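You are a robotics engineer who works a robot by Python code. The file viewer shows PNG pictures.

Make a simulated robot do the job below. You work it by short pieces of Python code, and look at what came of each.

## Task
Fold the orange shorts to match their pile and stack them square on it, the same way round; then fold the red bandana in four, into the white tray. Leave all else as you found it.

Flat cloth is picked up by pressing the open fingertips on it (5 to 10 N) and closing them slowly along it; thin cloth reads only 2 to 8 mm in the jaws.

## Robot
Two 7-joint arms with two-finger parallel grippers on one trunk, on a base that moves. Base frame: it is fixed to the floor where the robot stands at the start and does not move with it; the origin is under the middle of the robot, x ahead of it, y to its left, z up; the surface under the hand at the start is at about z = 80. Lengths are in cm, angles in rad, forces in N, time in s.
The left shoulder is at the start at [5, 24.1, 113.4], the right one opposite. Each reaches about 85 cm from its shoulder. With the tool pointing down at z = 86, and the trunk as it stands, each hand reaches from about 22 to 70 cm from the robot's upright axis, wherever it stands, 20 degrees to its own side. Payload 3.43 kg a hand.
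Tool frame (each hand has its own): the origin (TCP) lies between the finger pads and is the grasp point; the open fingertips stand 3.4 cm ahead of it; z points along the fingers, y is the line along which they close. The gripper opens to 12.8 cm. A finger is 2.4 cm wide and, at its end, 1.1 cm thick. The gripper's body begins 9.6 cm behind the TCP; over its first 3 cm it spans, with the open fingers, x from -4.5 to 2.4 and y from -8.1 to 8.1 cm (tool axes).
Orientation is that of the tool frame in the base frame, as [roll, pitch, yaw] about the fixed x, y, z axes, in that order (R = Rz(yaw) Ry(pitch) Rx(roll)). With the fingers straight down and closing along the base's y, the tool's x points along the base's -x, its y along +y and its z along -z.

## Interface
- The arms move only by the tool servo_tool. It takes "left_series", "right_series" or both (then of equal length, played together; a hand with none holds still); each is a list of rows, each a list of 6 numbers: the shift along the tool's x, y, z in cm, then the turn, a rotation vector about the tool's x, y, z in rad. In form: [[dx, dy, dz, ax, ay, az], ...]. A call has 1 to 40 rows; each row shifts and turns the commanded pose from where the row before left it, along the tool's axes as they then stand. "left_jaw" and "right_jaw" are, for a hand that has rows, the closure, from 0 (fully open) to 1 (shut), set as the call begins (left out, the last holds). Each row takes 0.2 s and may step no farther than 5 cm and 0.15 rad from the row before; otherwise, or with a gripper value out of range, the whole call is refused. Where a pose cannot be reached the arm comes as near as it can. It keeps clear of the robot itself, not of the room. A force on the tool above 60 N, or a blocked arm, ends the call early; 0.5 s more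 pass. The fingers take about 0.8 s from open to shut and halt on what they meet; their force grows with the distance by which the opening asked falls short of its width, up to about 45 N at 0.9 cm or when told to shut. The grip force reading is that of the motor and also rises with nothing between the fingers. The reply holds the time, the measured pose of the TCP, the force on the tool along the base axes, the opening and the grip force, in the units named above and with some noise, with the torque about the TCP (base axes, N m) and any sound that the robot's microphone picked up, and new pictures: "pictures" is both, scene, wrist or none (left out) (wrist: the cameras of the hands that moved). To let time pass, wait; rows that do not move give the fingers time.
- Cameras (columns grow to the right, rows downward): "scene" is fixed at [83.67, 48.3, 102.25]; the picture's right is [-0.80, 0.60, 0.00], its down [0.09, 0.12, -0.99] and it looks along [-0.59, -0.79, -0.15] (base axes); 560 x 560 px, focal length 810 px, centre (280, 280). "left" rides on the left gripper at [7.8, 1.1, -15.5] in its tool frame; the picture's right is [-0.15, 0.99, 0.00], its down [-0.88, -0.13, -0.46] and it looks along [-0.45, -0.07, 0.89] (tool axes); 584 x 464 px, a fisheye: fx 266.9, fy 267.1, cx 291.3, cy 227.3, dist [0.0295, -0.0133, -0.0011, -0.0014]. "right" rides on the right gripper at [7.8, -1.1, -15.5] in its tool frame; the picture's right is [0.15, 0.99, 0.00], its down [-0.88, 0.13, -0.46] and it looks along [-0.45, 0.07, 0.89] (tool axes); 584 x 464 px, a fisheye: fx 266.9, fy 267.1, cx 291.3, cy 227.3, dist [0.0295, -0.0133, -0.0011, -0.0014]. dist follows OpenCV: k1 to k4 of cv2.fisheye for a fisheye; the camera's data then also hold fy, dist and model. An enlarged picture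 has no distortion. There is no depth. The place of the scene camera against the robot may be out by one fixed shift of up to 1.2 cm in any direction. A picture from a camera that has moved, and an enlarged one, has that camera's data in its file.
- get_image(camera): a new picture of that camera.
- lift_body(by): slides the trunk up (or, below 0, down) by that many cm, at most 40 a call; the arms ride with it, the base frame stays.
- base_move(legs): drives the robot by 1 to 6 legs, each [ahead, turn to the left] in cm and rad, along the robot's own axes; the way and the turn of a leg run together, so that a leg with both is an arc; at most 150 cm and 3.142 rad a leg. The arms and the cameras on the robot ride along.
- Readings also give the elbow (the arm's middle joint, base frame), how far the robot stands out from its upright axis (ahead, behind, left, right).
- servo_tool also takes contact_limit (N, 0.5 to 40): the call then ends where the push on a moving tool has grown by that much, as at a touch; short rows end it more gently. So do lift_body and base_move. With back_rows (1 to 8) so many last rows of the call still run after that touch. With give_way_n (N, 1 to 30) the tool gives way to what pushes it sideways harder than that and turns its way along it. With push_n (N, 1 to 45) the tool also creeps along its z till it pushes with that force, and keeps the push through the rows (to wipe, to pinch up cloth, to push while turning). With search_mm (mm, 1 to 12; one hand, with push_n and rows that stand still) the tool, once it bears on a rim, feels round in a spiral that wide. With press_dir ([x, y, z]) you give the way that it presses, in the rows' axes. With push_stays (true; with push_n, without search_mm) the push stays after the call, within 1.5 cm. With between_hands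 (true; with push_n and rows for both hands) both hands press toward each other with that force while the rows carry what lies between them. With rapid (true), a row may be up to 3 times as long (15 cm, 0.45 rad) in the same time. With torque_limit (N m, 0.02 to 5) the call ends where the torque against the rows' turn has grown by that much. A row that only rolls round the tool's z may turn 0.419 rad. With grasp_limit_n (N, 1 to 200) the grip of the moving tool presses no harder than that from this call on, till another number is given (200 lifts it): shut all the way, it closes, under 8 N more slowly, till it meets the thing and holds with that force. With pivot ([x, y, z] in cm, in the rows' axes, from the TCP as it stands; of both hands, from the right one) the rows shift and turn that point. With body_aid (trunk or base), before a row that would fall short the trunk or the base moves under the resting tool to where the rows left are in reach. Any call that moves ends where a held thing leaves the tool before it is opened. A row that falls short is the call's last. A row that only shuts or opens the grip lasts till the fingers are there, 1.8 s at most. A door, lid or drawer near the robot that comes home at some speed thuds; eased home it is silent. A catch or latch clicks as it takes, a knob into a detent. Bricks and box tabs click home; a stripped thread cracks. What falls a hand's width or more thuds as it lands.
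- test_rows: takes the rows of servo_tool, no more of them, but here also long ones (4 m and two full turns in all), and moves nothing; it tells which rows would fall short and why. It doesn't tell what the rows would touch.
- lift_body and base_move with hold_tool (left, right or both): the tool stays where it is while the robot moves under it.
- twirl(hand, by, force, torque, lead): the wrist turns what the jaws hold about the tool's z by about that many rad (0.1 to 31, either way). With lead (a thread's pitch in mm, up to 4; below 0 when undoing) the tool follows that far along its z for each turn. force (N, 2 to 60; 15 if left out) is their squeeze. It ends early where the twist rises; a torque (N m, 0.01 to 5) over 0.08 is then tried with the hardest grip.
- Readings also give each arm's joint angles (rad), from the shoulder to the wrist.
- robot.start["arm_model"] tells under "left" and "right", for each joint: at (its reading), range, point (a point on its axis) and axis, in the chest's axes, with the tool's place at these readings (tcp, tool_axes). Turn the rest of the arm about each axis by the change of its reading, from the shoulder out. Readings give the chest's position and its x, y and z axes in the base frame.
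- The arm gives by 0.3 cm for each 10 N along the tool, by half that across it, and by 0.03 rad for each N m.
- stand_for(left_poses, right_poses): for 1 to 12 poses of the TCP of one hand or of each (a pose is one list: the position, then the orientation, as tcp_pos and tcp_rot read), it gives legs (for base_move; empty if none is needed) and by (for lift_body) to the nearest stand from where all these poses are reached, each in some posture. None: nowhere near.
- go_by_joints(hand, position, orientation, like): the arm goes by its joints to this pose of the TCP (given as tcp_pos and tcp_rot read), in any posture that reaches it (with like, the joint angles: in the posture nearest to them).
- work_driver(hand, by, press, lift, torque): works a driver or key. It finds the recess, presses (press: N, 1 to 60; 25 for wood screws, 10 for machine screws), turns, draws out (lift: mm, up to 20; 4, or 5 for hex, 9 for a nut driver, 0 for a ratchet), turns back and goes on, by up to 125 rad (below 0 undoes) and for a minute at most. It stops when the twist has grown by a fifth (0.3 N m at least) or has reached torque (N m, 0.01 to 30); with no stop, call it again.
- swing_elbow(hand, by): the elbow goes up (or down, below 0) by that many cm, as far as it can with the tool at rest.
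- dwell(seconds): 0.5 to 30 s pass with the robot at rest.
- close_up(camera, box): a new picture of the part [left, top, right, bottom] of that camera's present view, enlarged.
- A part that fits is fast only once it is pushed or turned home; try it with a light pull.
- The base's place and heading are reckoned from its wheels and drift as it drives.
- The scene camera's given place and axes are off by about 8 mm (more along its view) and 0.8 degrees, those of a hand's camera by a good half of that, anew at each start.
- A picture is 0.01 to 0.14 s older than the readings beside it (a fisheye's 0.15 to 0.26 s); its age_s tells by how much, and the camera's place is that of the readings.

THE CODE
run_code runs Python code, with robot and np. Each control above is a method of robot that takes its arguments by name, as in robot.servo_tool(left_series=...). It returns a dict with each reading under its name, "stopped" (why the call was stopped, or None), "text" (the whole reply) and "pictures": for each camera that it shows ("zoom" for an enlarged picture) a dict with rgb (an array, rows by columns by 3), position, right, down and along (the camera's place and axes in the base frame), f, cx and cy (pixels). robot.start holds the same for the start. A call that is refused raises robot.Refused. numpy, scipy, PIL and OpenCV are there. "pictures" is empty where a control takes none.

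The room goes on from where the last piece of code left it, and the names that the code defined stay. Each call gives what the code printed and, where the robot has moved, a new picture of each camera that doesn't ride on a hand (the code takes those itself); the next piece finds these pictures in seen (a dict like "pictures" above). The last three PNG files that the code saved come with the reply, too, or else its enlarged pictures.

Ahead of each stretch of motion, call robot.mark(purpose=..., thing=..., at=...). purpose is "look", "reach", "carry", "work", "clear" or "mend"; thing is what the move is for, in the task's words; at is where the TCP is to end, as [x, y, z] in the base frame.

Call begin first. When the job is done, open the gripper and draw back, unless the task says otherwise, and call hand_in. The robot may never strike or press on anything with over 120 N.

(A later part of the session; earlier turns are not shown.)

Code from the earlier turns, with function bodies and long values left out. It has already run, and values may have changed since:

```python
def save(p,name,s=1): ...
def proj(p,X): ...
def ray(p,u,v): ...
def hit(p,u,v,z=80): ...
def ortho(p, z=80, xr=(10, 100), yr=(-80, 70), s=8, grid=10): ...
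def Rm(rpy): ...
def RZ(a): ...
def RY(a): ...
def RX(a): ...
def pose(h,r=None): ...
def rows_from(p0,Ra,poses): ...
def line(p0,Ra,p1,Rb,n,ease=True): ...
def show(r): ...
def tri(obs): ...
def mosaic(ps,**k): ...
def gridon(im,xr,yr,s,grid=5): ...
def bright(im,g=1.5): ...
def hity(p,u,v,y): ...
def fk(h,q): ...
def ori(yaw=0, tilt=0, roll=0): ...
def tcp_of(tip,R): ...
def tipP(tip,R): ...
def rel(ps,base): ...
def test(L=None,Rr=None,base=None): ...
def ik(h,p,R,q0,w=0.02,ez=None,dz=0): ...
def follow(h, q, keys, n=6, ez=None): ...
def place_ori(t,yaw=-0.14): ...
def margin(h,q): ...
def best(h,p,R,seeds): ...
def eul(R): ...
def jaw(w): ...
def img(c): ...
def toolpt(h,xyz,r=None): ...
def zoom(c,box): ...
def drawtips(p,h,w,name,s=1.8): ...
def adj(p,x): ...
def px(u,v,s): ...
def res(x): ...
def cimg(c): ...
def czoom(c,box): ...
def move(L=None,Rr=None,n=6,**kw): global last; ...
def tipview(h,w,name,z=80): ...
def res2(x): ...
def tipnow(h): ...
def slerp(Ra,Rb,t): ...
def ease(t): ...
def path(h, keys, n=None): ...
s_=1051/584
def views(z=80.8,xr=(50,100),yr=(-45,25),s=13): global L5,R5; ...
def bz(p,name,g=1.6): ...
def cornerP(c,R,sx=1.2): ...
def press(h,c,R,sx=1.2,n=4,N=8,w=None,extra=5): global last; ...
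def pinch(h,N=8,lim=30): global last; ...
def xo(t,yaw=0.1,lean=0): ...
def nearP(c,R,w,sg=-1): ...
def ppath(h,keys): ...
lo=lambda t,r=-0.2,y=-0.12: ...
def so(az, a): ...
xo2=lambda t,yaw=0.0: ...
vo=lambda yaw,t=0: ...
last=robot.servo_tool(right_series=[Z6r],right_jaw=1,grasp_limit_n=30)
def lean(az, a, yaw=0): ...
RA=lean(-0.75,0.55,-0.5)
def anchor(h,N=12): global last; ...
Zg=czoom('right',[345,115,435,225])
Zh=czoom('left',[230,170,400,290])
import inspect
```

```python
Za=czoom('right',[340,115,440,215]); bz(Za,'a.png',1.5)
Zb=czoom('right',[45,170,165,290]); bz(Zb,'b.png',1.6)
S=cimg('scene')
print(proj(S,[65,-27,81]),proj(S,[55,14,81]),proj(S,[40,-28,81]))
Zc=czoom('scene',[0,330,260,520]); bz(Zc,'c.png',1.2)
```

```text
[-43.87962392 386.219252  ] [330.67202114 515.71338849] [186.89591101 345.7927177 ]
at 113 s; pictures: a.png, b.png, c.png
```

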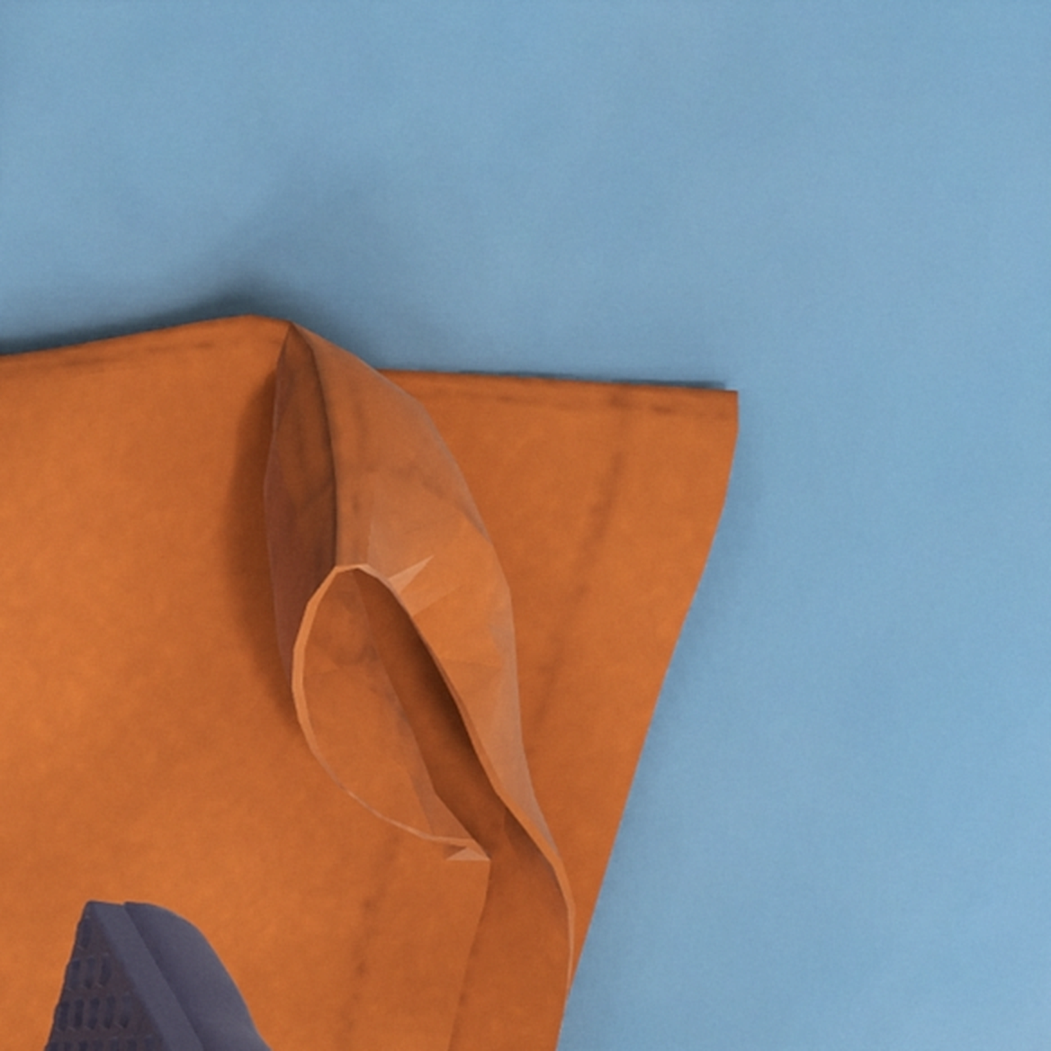

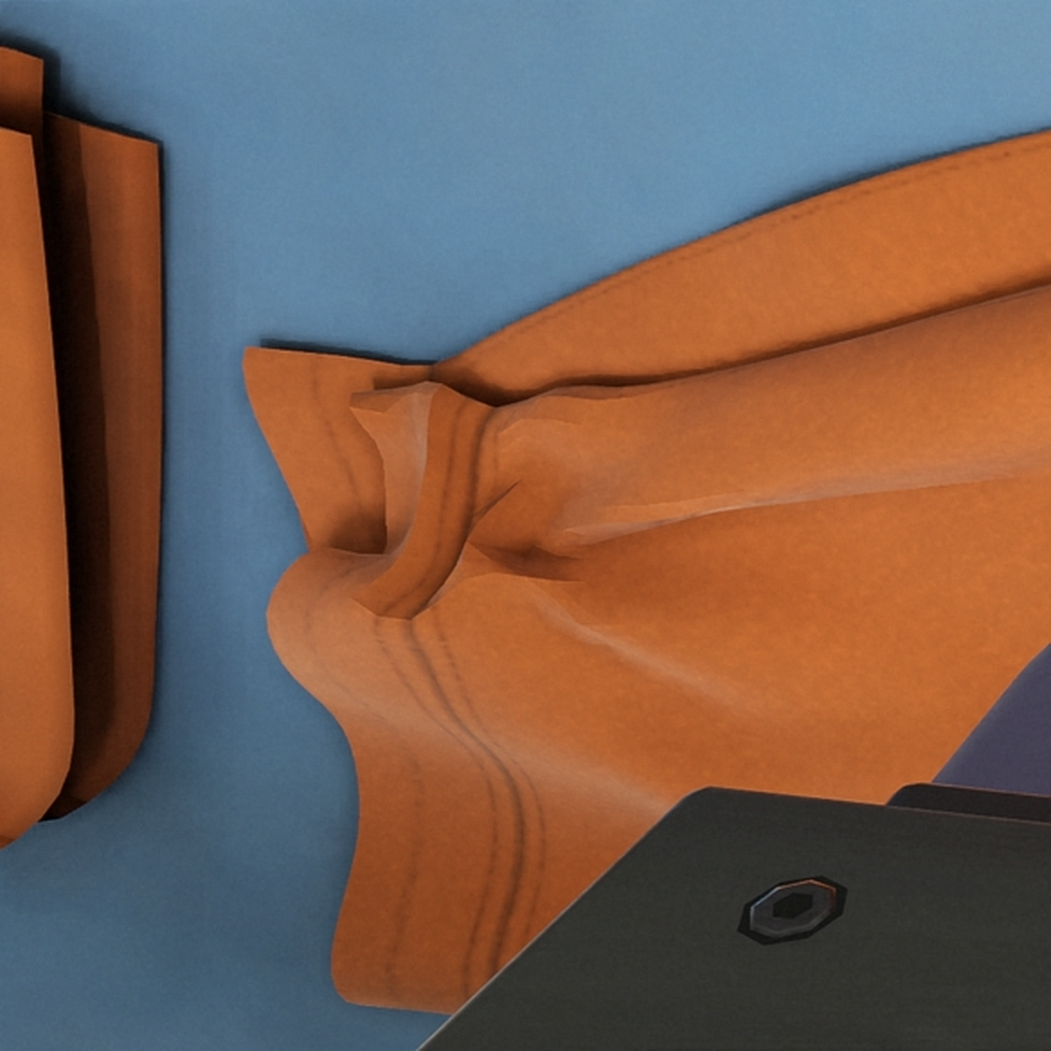

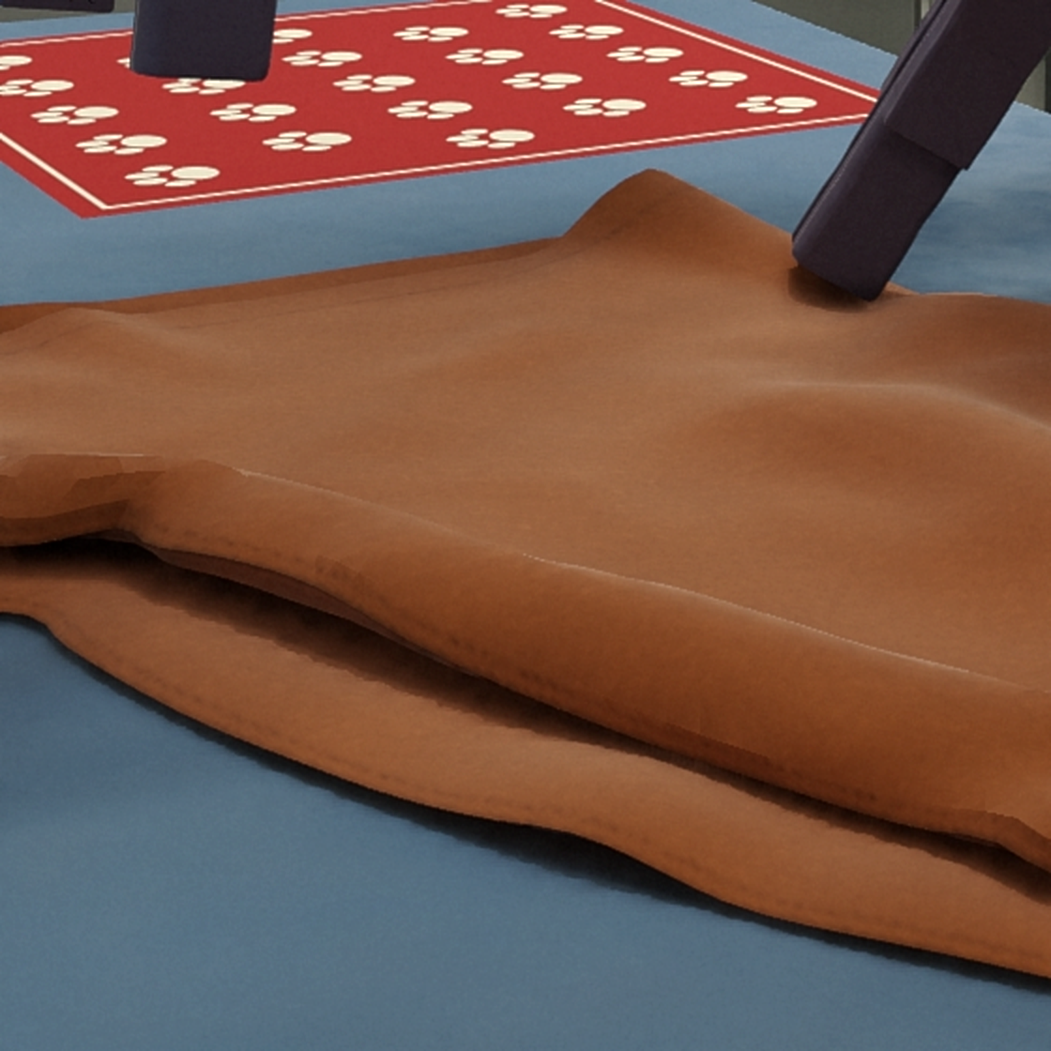

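```python
Rh=vo(-np.pi-0.55,0.12)
keys=[((61.0,-21.0,83.0),Rh,5),((62.6,-22.8,81.35),Rh,2),((65.0,-25.6,81.1),Rh,4),((68.2,-29.4,80.9),Rh,5),((69.2,-30.6,82.5),Rh,2),((65,-22,89),vo(-np.pi-0.15,0.15),5)]
P=path('right',keys)
print(test(None,P)[:200])
robot.mark(purpose='work',thing='orange shorts',at=list(map(float,P[17][0])))
move(None,P,right_jaw=jaw(1.6))
views(z=80.8,xr=(30,76),yr=(-40,25),s=13)
Za=czoom('right',[280,130,420,270]); bz(Za,'a.png',1.5)
```

```text
every row is in reach
t 117.6 stopped None
left [40.76, -20.35, 83.85] [-2.993, 0.541, 2.684] F [1.7, 1.0, 12.4] w 0.0 g 34.4 el [36.2, 17.3, 108.8]
right [64.46, -22.07, 92.42] [-3.119, -0.152, -0.15] F [0.8, 1.0, 1.9] w 1.6 g 0.1 el [34.5, -36.4, 116.8]
chest [1.12, -0.02, 113.27] base [1.11, -0.16, -0.0]
at 118 s; pictures: scene, r.png, m1.png, a.png
```

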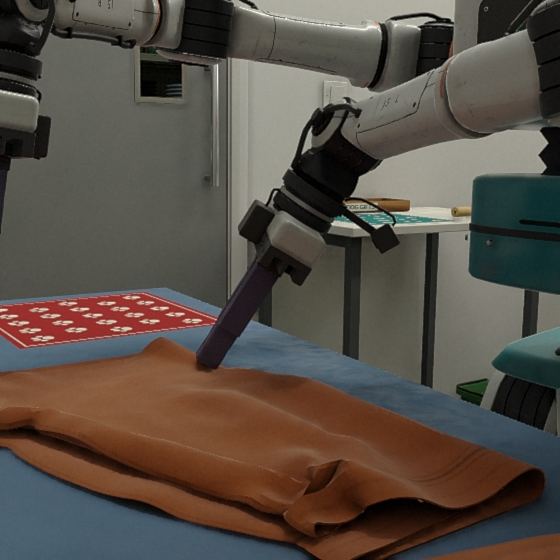

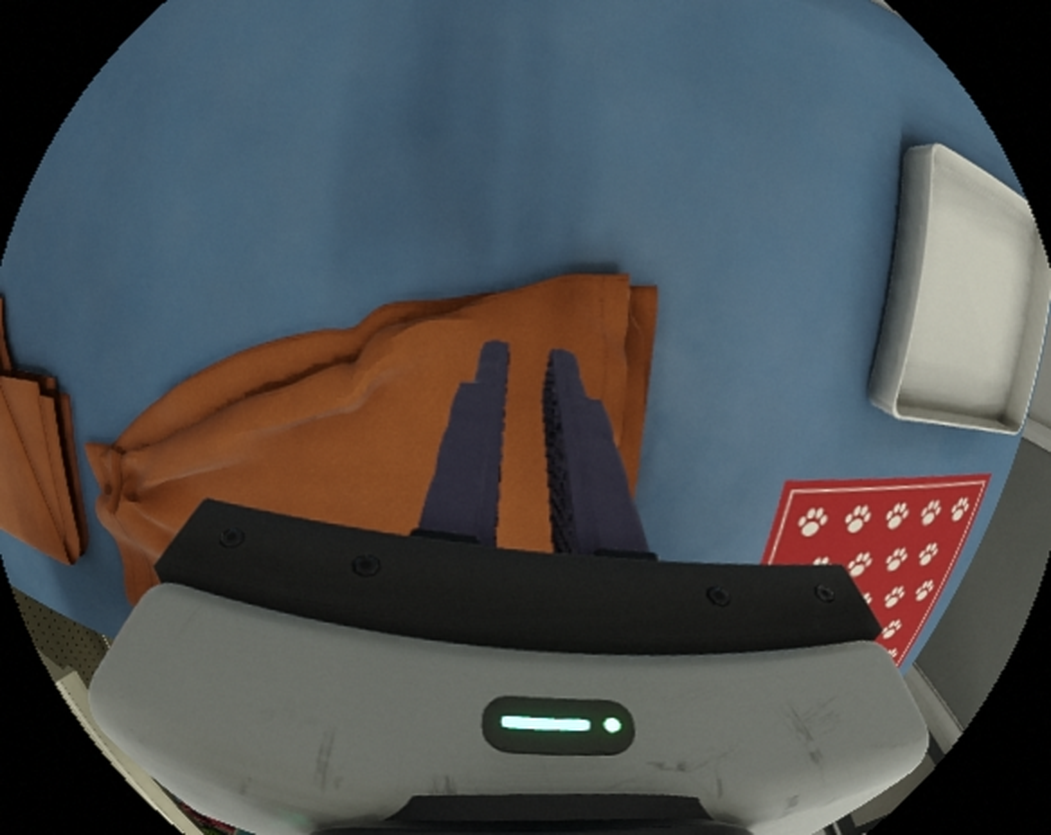

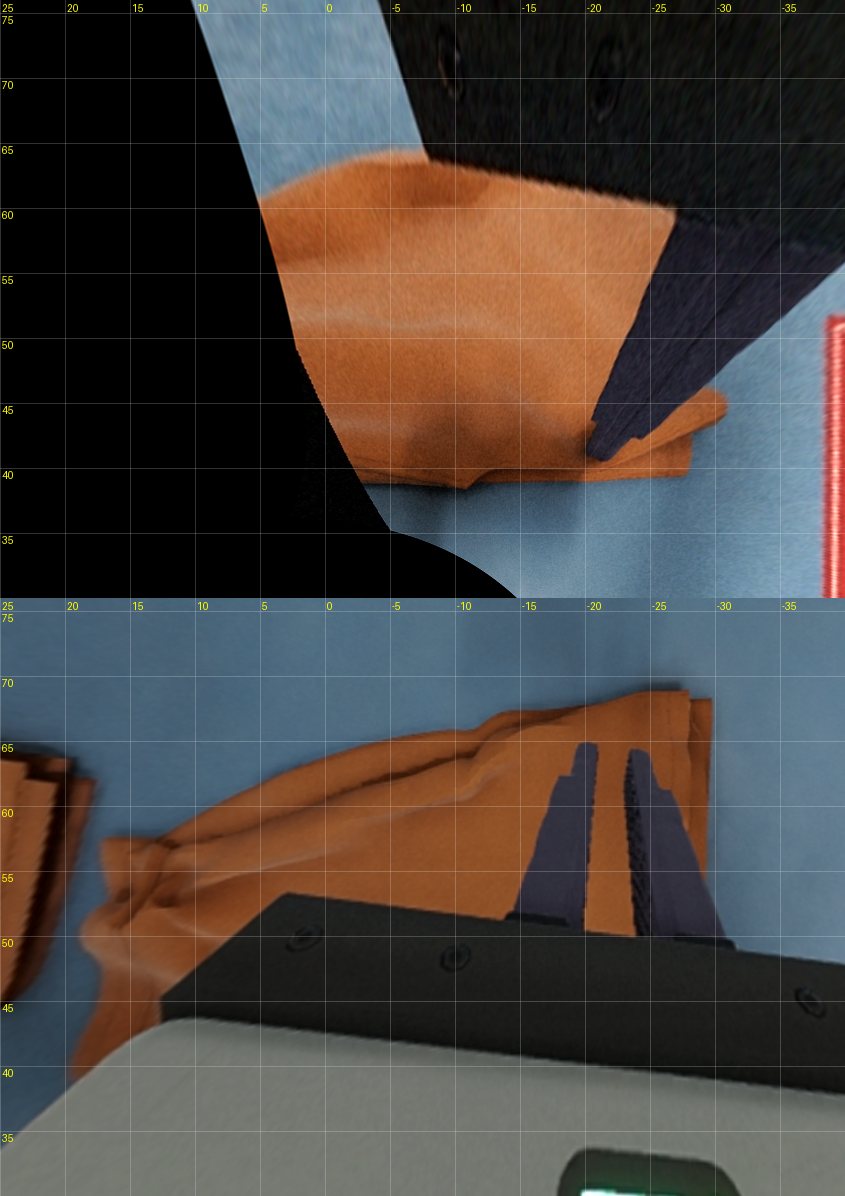

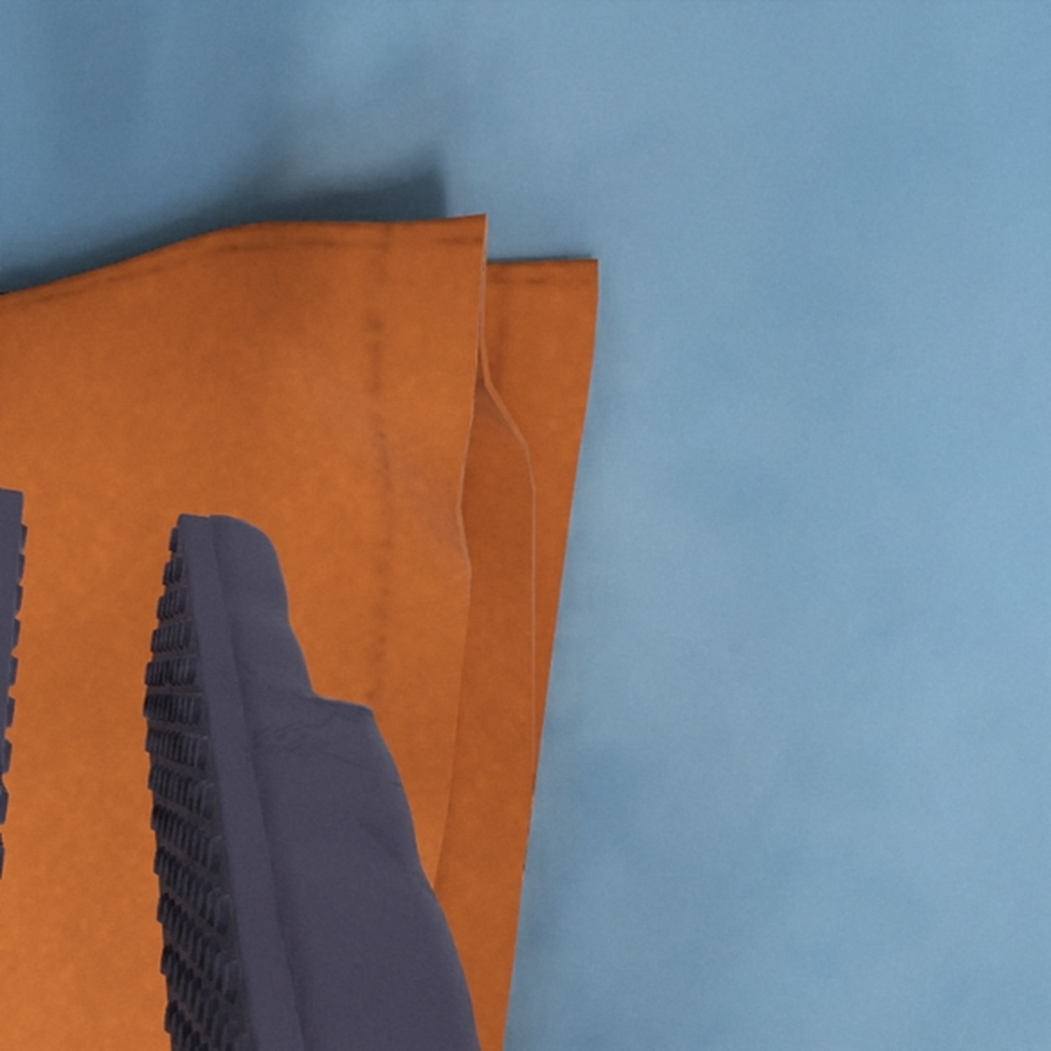

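```python
Zb=czoom('right',[35,220,135,320]); bz(Zb,'b.png',1.6)
Zc=czoom('scene',[260,420,440,560]); bz(Zc,'c.png',1.2)
print(Zc['rgb'].shape,Zb['rgb'].shape)
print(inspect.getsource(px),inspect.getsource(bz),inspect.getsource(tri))
```

```text
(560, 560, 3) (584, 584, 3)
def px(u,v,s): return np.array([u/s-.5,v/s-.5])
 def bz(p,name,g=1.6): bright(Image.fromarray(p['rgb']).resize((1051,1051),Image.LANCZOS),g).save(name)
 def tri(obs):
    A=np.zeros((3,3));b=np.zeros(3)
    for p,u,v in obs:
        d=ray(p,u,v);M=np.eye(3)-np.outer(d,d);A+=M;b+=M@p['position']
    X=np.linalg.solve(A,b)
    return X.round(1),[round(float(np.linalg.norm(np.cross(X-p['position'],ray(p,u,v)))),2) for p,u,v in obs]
at 118 s; pictures: b.png, c.png
```

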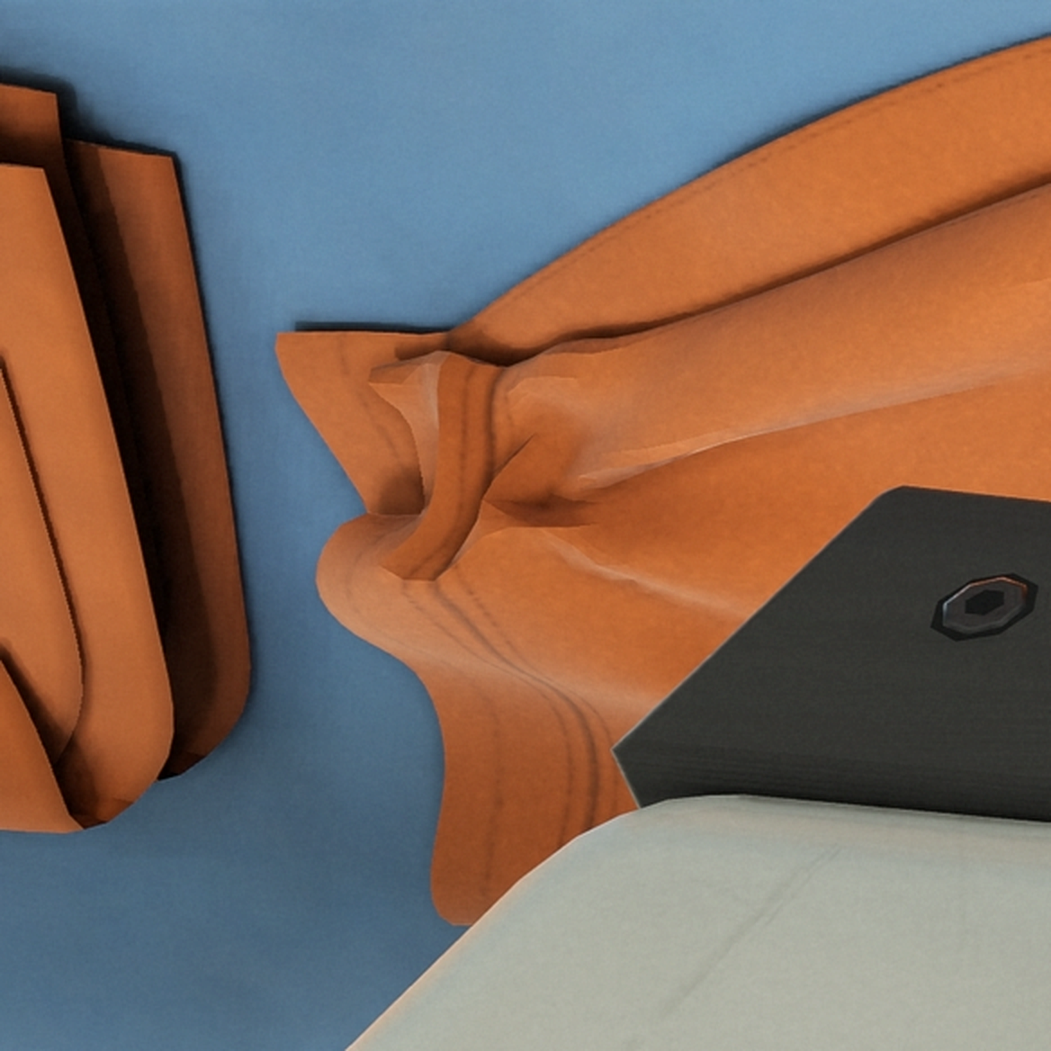

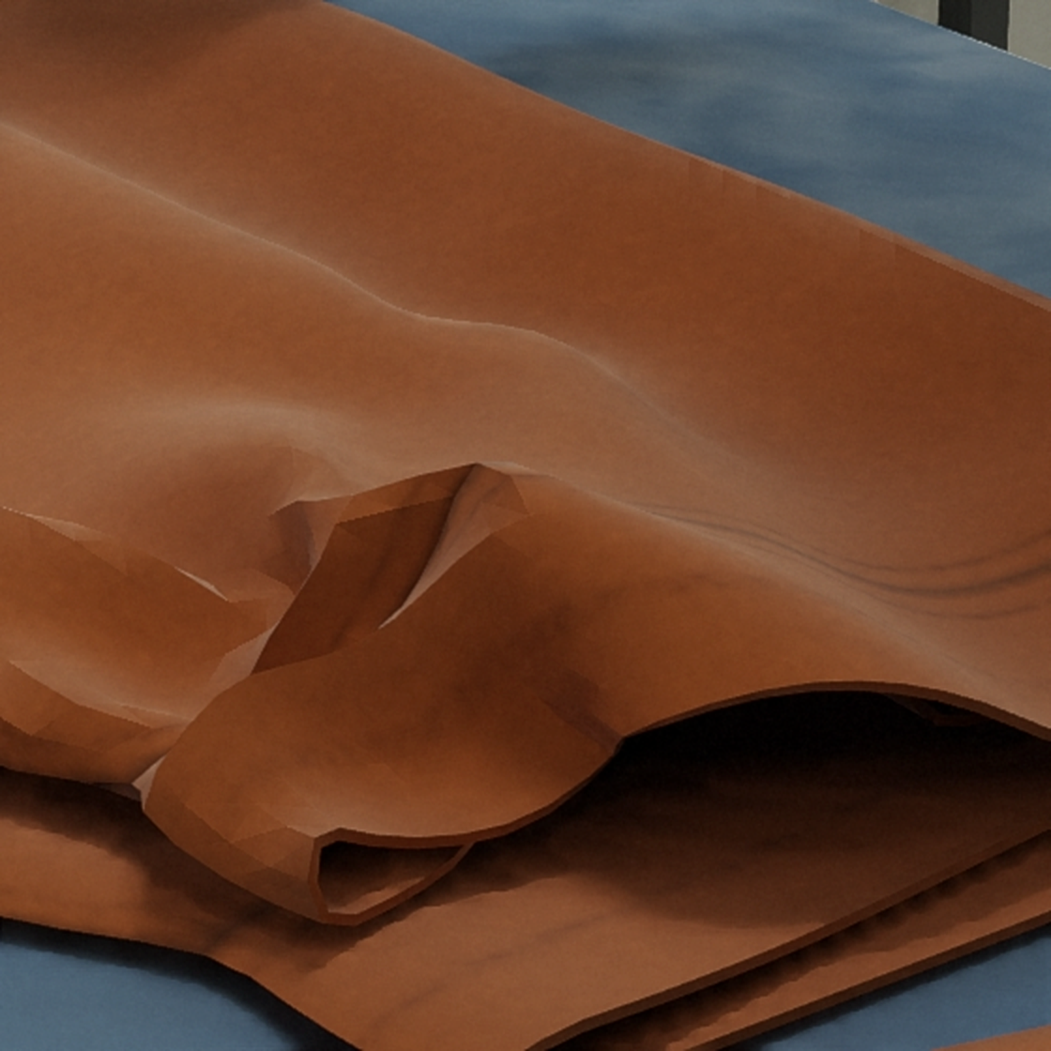

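```python
sc=1051/560
print('ridge top',tri([(Zc,*px(478,463,sc)),(Zb,*px(430,578,s_))]))
print('corner',tri([(Zc,*px(320,840,sc)),(Zb,*px(372,376,s_))]))
print('arch',tri([(Zc,*px(830,685,sc)),(Zb,*px(318,580,s_))]))
print('bottom corner',hit(Zb,*px(276,335,s_),80.4))
print('pile hem corner',hit(Zb,*px(175,157,s_),80.5),hit(Zb,*px(250,690,s_),80.8))
RA2=lean(-0.35,0.55,-0.25)
PL=path('left',[((41.6,-20.5,86.5),RA,2),((41.0,-8,88),slerp(RA,RA2,.5),3),((41.3,5.5,86),RA2,4),((41.8,6.5,82.0),RA2,2)])
print(test(PL)[:300])
```

```text
ridge top (array([52.5, 12.1, 83.4]), [0.08, 0.08])
corner (array([56.6, 14.5, 81.2]), [0.04, 0.04])
arch (array([51.6, 16.5, 82.2]), [0.07, 0.07])
bottom corner [57.29022371 17.48470695 80.4       ]
pile hem corner [61.86464022 17.8696093  80.5       ] [47.08900388 21.83709471 80.8       ]
every row is in reach
at 118 s; pictures: scene
```

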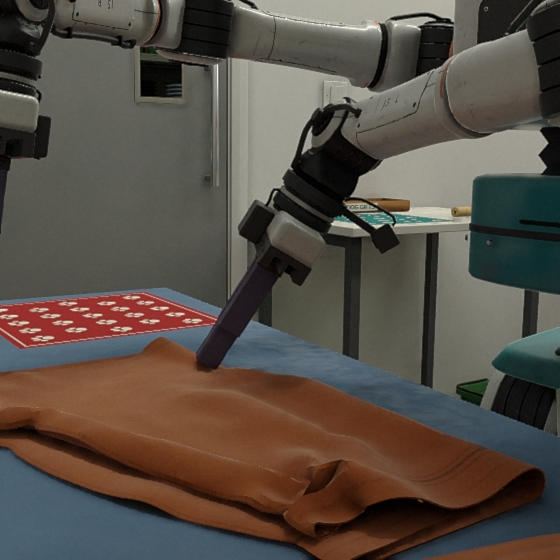

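```python
print([k for k in last.keys()])
qL=np.array(last['left_joint angles'] if 'left_joint angles' in last else last[[k for k in last if 'left' in k and 'joint' in k][0]])
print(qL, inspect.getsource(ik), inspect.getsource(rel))
b0=(1.11,-0.16,0)
```

```text
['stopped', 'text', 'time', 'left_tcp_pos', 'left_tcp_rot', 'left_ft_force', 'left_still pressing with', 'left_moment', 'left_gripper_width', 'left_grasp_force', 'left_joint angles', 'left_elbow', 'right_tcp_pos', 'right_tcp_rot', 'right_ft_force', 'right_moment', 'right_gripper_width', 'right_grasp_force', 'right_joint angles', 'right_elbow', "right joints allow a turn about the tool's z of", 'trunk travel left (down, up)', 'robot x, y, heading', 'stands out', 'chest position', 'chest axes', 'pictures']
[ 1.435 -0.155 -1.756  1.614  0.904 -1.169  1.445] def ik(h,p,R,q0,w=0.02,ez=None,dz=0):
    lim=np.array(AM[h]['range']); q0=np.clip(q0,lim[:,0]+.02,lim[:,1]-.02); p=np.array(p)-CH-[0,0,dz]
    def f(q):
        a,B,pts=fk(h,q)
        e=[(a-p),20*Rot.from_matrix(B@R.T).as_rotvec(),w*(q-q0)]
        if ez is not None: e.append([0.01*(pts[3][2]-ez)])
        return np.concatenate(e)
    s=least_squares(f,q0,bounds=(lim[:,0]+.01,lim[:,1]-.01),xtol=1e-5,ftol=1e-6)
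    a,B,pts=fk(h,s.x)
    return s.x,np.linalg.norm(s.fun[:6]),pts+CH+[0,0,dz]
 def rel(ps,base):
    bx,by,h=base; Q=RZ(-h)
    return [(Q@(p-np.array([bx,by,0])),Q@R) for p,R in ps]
at 118 s; pictures: none, as the robot has not moved
```

```python
q=follow('left',qL,[('now',pose('left'),b0),('mid',PL[4],b0),('end',PL[-1],b0)])
print(last['right_joint angles'], last["right joints allow a turn about the tool's z of"])
```

```text
now [ 1.43 -0.15 -1.76  1.62  0.9  -1.17  1.45] err 0.00 elbow [ 36.  17. 109.] rel [ 35.  18. 109.]
  mid [ 1.59  0.2  -1.67  2.1   1.   -1.38  1.6 ] err 0.00 elbow [ 37.  28. 114.] rel [ 36.  28. 114.]
  end [ 1.51  0.62 -1.86  2.36  0.74 -1.33  1.64] err 0.00 elbow [ 32.  41. 111.] rel [ 31.  41. 111.]
[1.709, 0.468, -1.761, 1.047, -1.484, 1.395, 0.721] [2.269, -3.665]
at 118 s; pictures: none, as the robot has not moved
```

```python
Rs=vo(-np.pi-0.25,0.15)
PR=path('right',[((60,-10,88),Rs,6),((53.5,0.0,85),Rs,5)])
print(len(PL),len(PR),test(PL,PR)[:200])
robot.mark(purpose='reach',thing='orange shorts',at=list(map(float,PL[-1][0])))
move(PL,PR,right_jaw=jaw(8.0))
anchor('left',12)
print(last['right_tcp_pos'])
views(z=80.8,xr=(30,76),yr=(-40,25),s=13)
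```

```text
11 11 every row is in reach
t 120.2 stopped None
left [40.14, 7.15, 84.63] [-3.082, 0.541, 2.906] F [-0.1, 0.0, 1.2] w 0.0 g 35.0 el [32.4, 40.6, 110.7]
right [53.01, 0.03, 88.37] [-3.108, -0.145, -0.246] F [0.4, -0.1, 1.3] w 8.0 g 0.0 el [36.9, -26.7, 116.9]
chest [1.17, -0.05, 113.36] base [1.11, -0.16, -0.0]
left anchored [41.82  6.52 80.91] [-1.4, 1.8, 13.4] None
[52.98, -0.0, 88.38]
at 121 s; pictures: scene, l.png, r.png, m1.png
```

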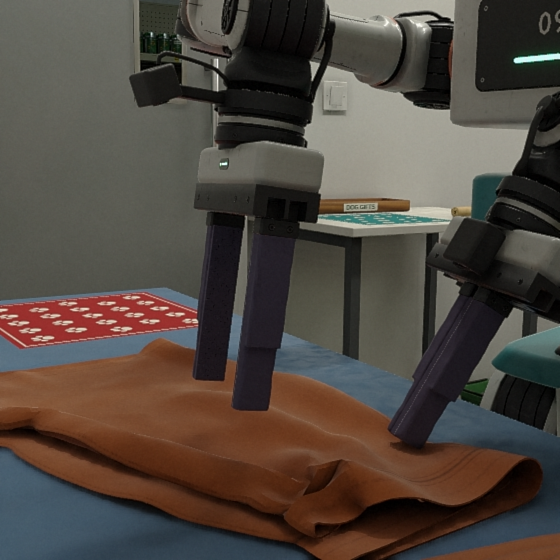

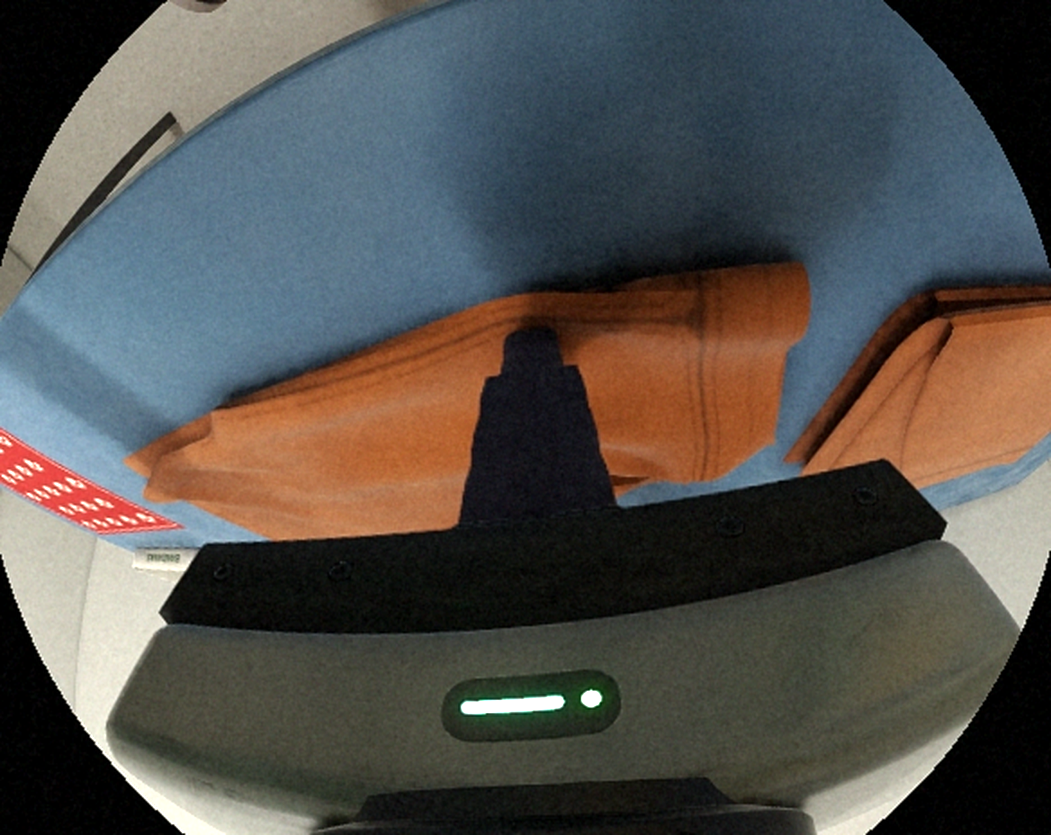

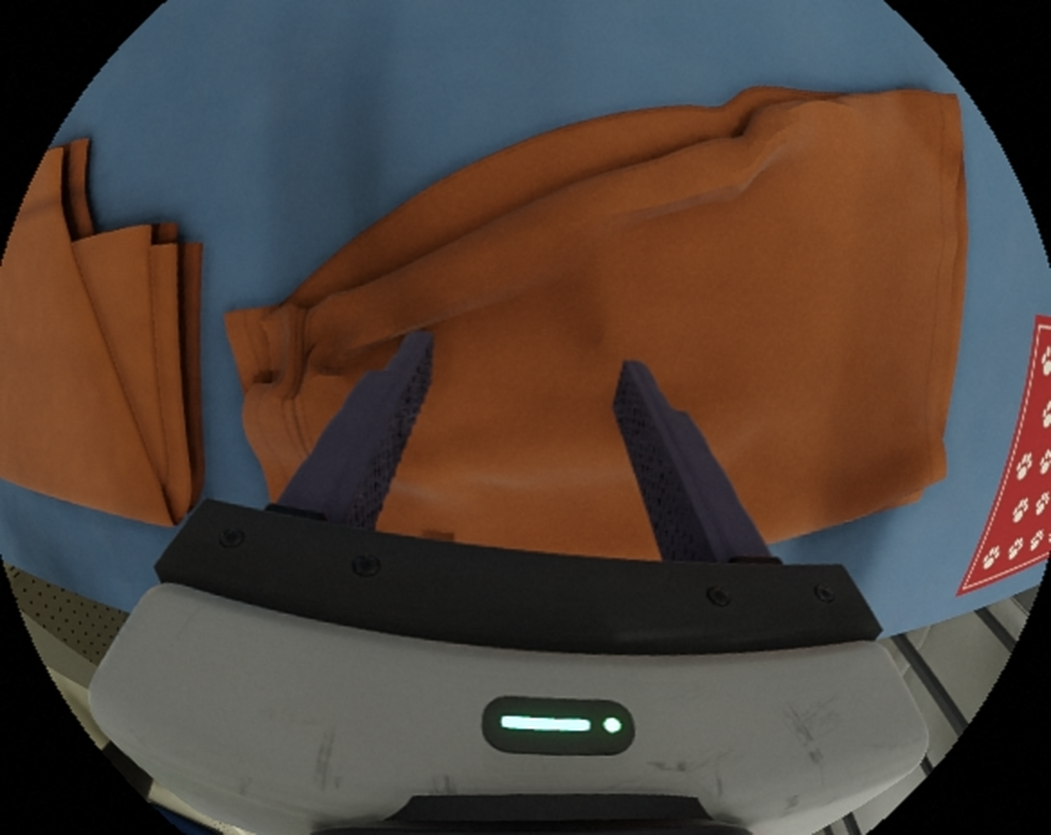

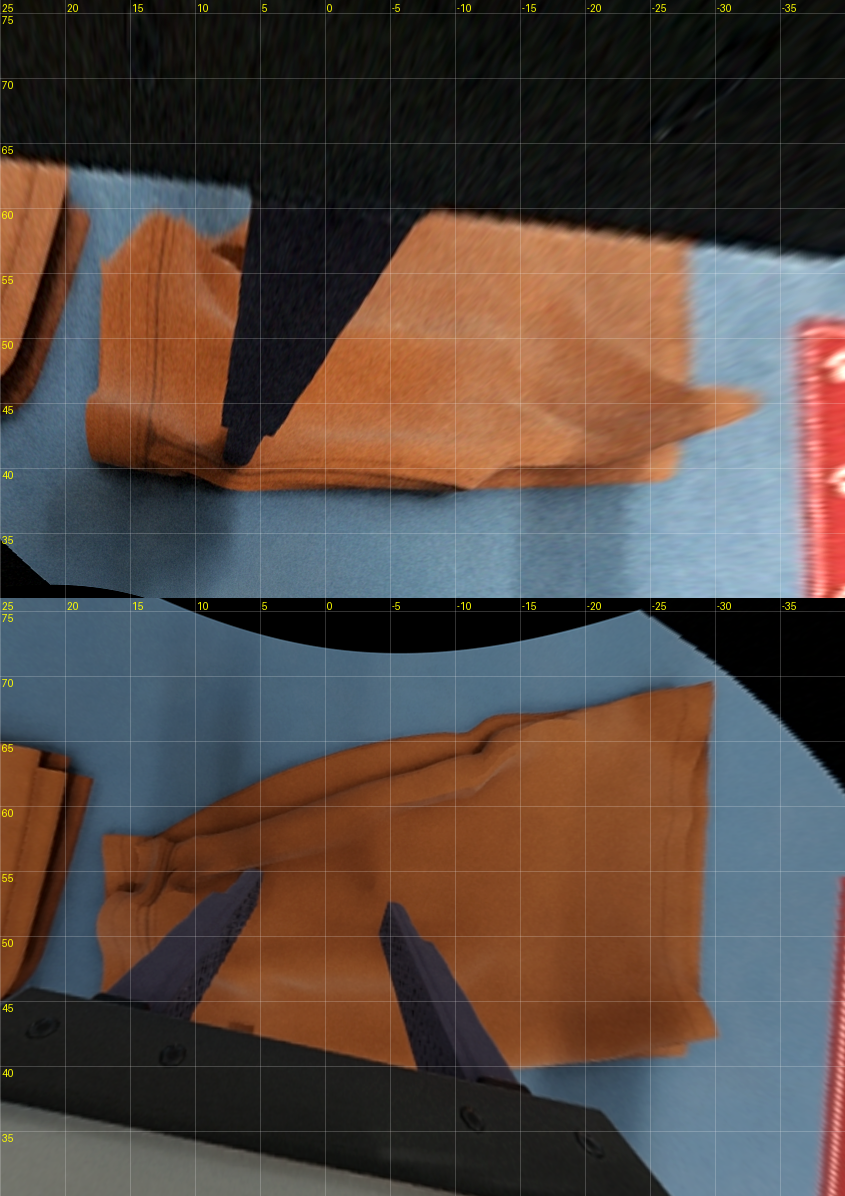

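```python
Rw=vo(-np.pi+0.35,0.15)
keys=[((54.5,0.0,81.2),Rs,2),((57,-0.2,80.8),Rs,2),((66.0,-1.2,80.7),Rs,9),((67.5,-1.3,82.5),Rs,2),((60,5,88),slerp(Rs,Rw,.6),4),((51.5,9.0,87),Rw,4)]
P=path('right',keys)
print(test(None,P)[:200])
robot.mark(purpose='work',thing='orange shorts',at=list(map(float,P[12][0])))
move(None,P)
views(z=80.8,xr=(30,76),yr=(-40,25),s=13)
```

```text
right hand would fall short: row 15 (row 15: the arm is stretched; short by 1.1 cm and 0.0 rad; another posture of the arm reaches the last pose; with body_aid the robot looks for a place from which t
t 124.7 stopped None
left [40.14, 7.13, 83.82] [-3.084, 0.55, 2.906] F [-1.1, 1.2, 12.0] w 0.0 g 35.2 el [32.3, 40.5, 110.0]
right [66.17, -1.29, 85.14] [-3.098, -0.145, -0.258] F [-1.7, 1.1, 0.6] w 8.0 g 0.1 el [35.1, -13.0, 110.9]
chest [1.12, -0.05, 113.35] base [1.11, -0.16, -0.0]
at 125 s; pictures: scene, l.png, r.png, m1.png
```

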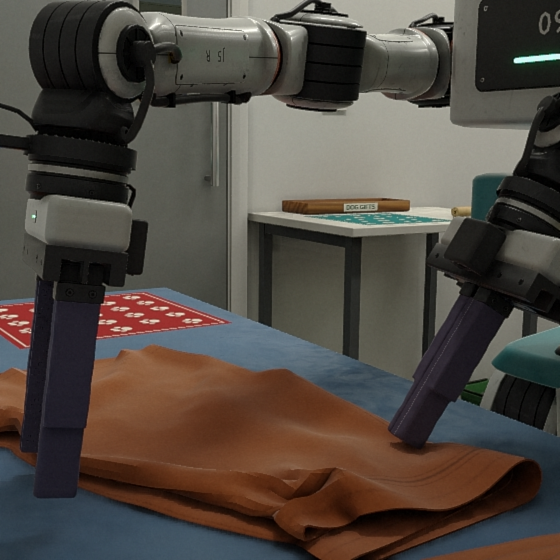

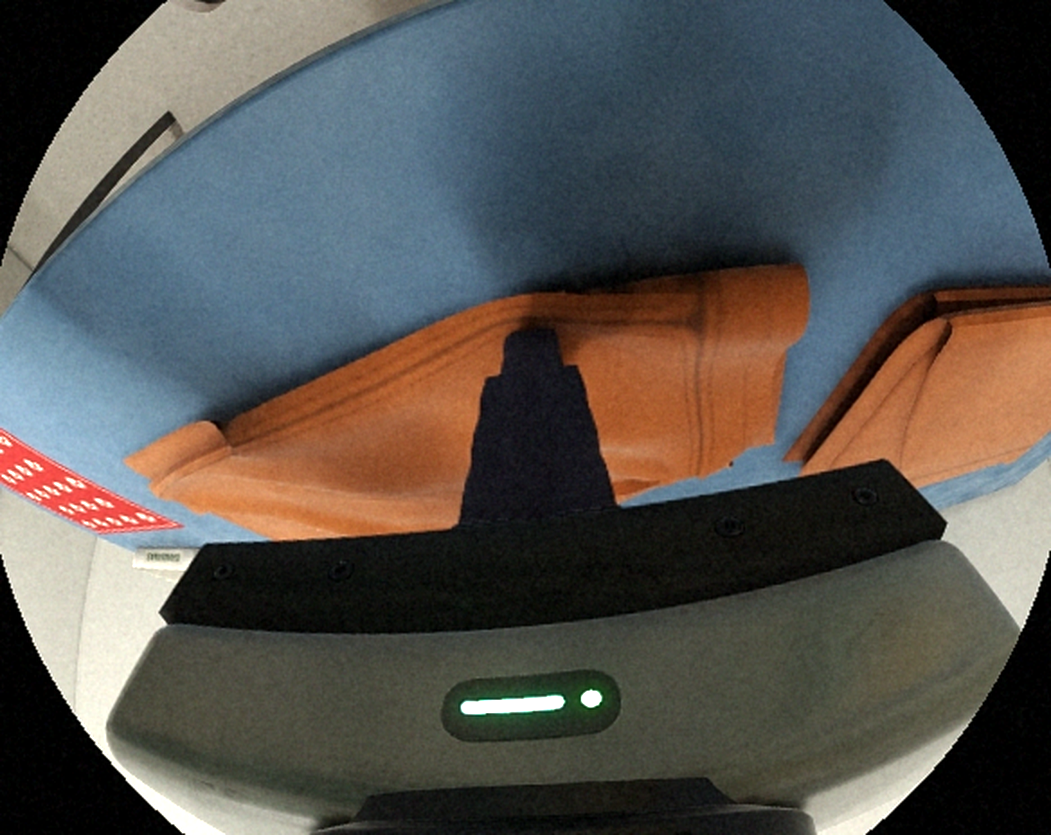

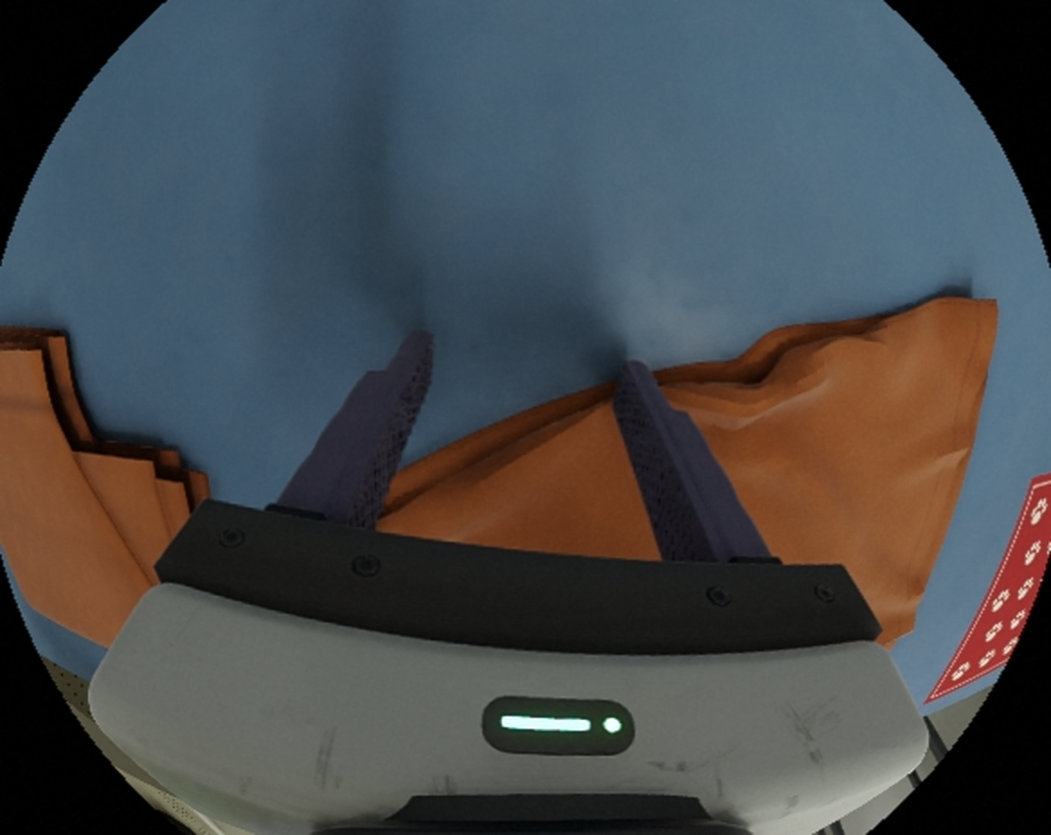

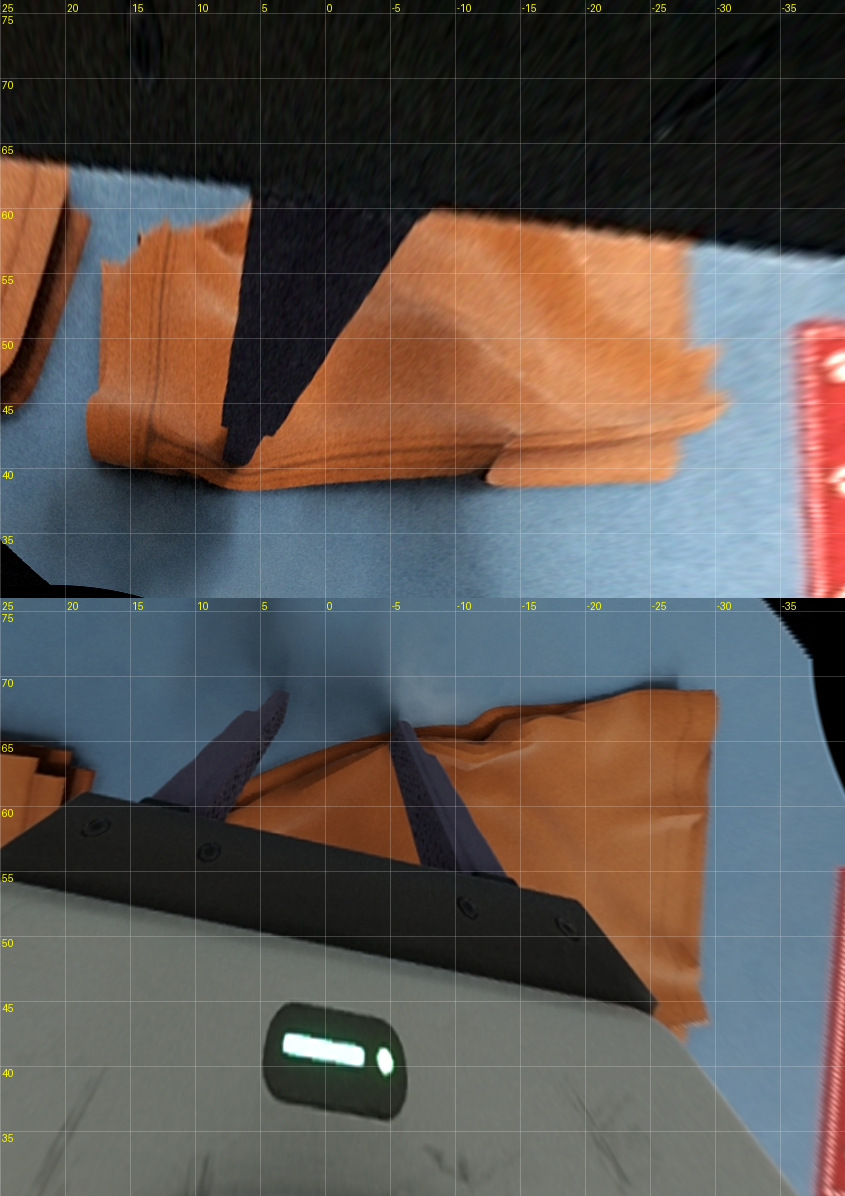

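```python
print(last['text'][:400])
Rw=vo(-np.pi+0.35,0.25)
keys=[((66.3,-1.3,84.5),vo(-np.pi-0.22,0.27),2),((59,4,88),slerp(Rs,Rw,.6),4),((50.5,9.3,86.5),Rw,4)]
P=path('right',keys)
t=test(None,P);print(t[:300])
if t.startswith('every'):
    robot.mark(purpose='reach',thing='orange shorts',at=list(map(float,P[-1][0])))
    move(None,P,right_jaw=jaw(1.6))
    views(z=80.8,xr=(30,76),yr=(-40,25),s=13)
```

```text
time: 124.7
left_tcp_pos: [40.14, 7.13, 83.82]
left_tcp_rot: [-3.084, 0.55, 2.906]
left_ft_force: [-1.1, 1.2, 12.0]
left_still pressing with: 12
left_moment: [0.29, -0.12, 0.11]
left_gripper_width: 0.0
left_grasp_force: 35.2
left_joint angles: [1.466, 0.621, -1.859, 2.342, 0.7, -1.332, 1.634]
left_elbow: [32.3, 40.5, 110.0]
right_tcp_pos: [66.17, -1.29, 85.14]
right_tcp_rot: [-3.098, -0.145, -0.25
every row is in reach
t 127.3 stopped None
left [40.16, 7.11, 83.82] [-3.084, 0.548, 2.906] F [-1.4, 2.3, 12.3] w 0.0 g 34.7 el [32.3, 40.5, 110.0]
right [49.64, 9.31, 89.73] [3.051, -0.234, 0.361] F [0.6, -0.1, 1.6] w 1.59 g 0.0 el [36.4, -19.2, 118.3]
chest [1.1, -0.04, 113.21] base [1.11, -0.16, -0.0]
at 127 s; pictures: scene, l.png, r.png, m1.png
```

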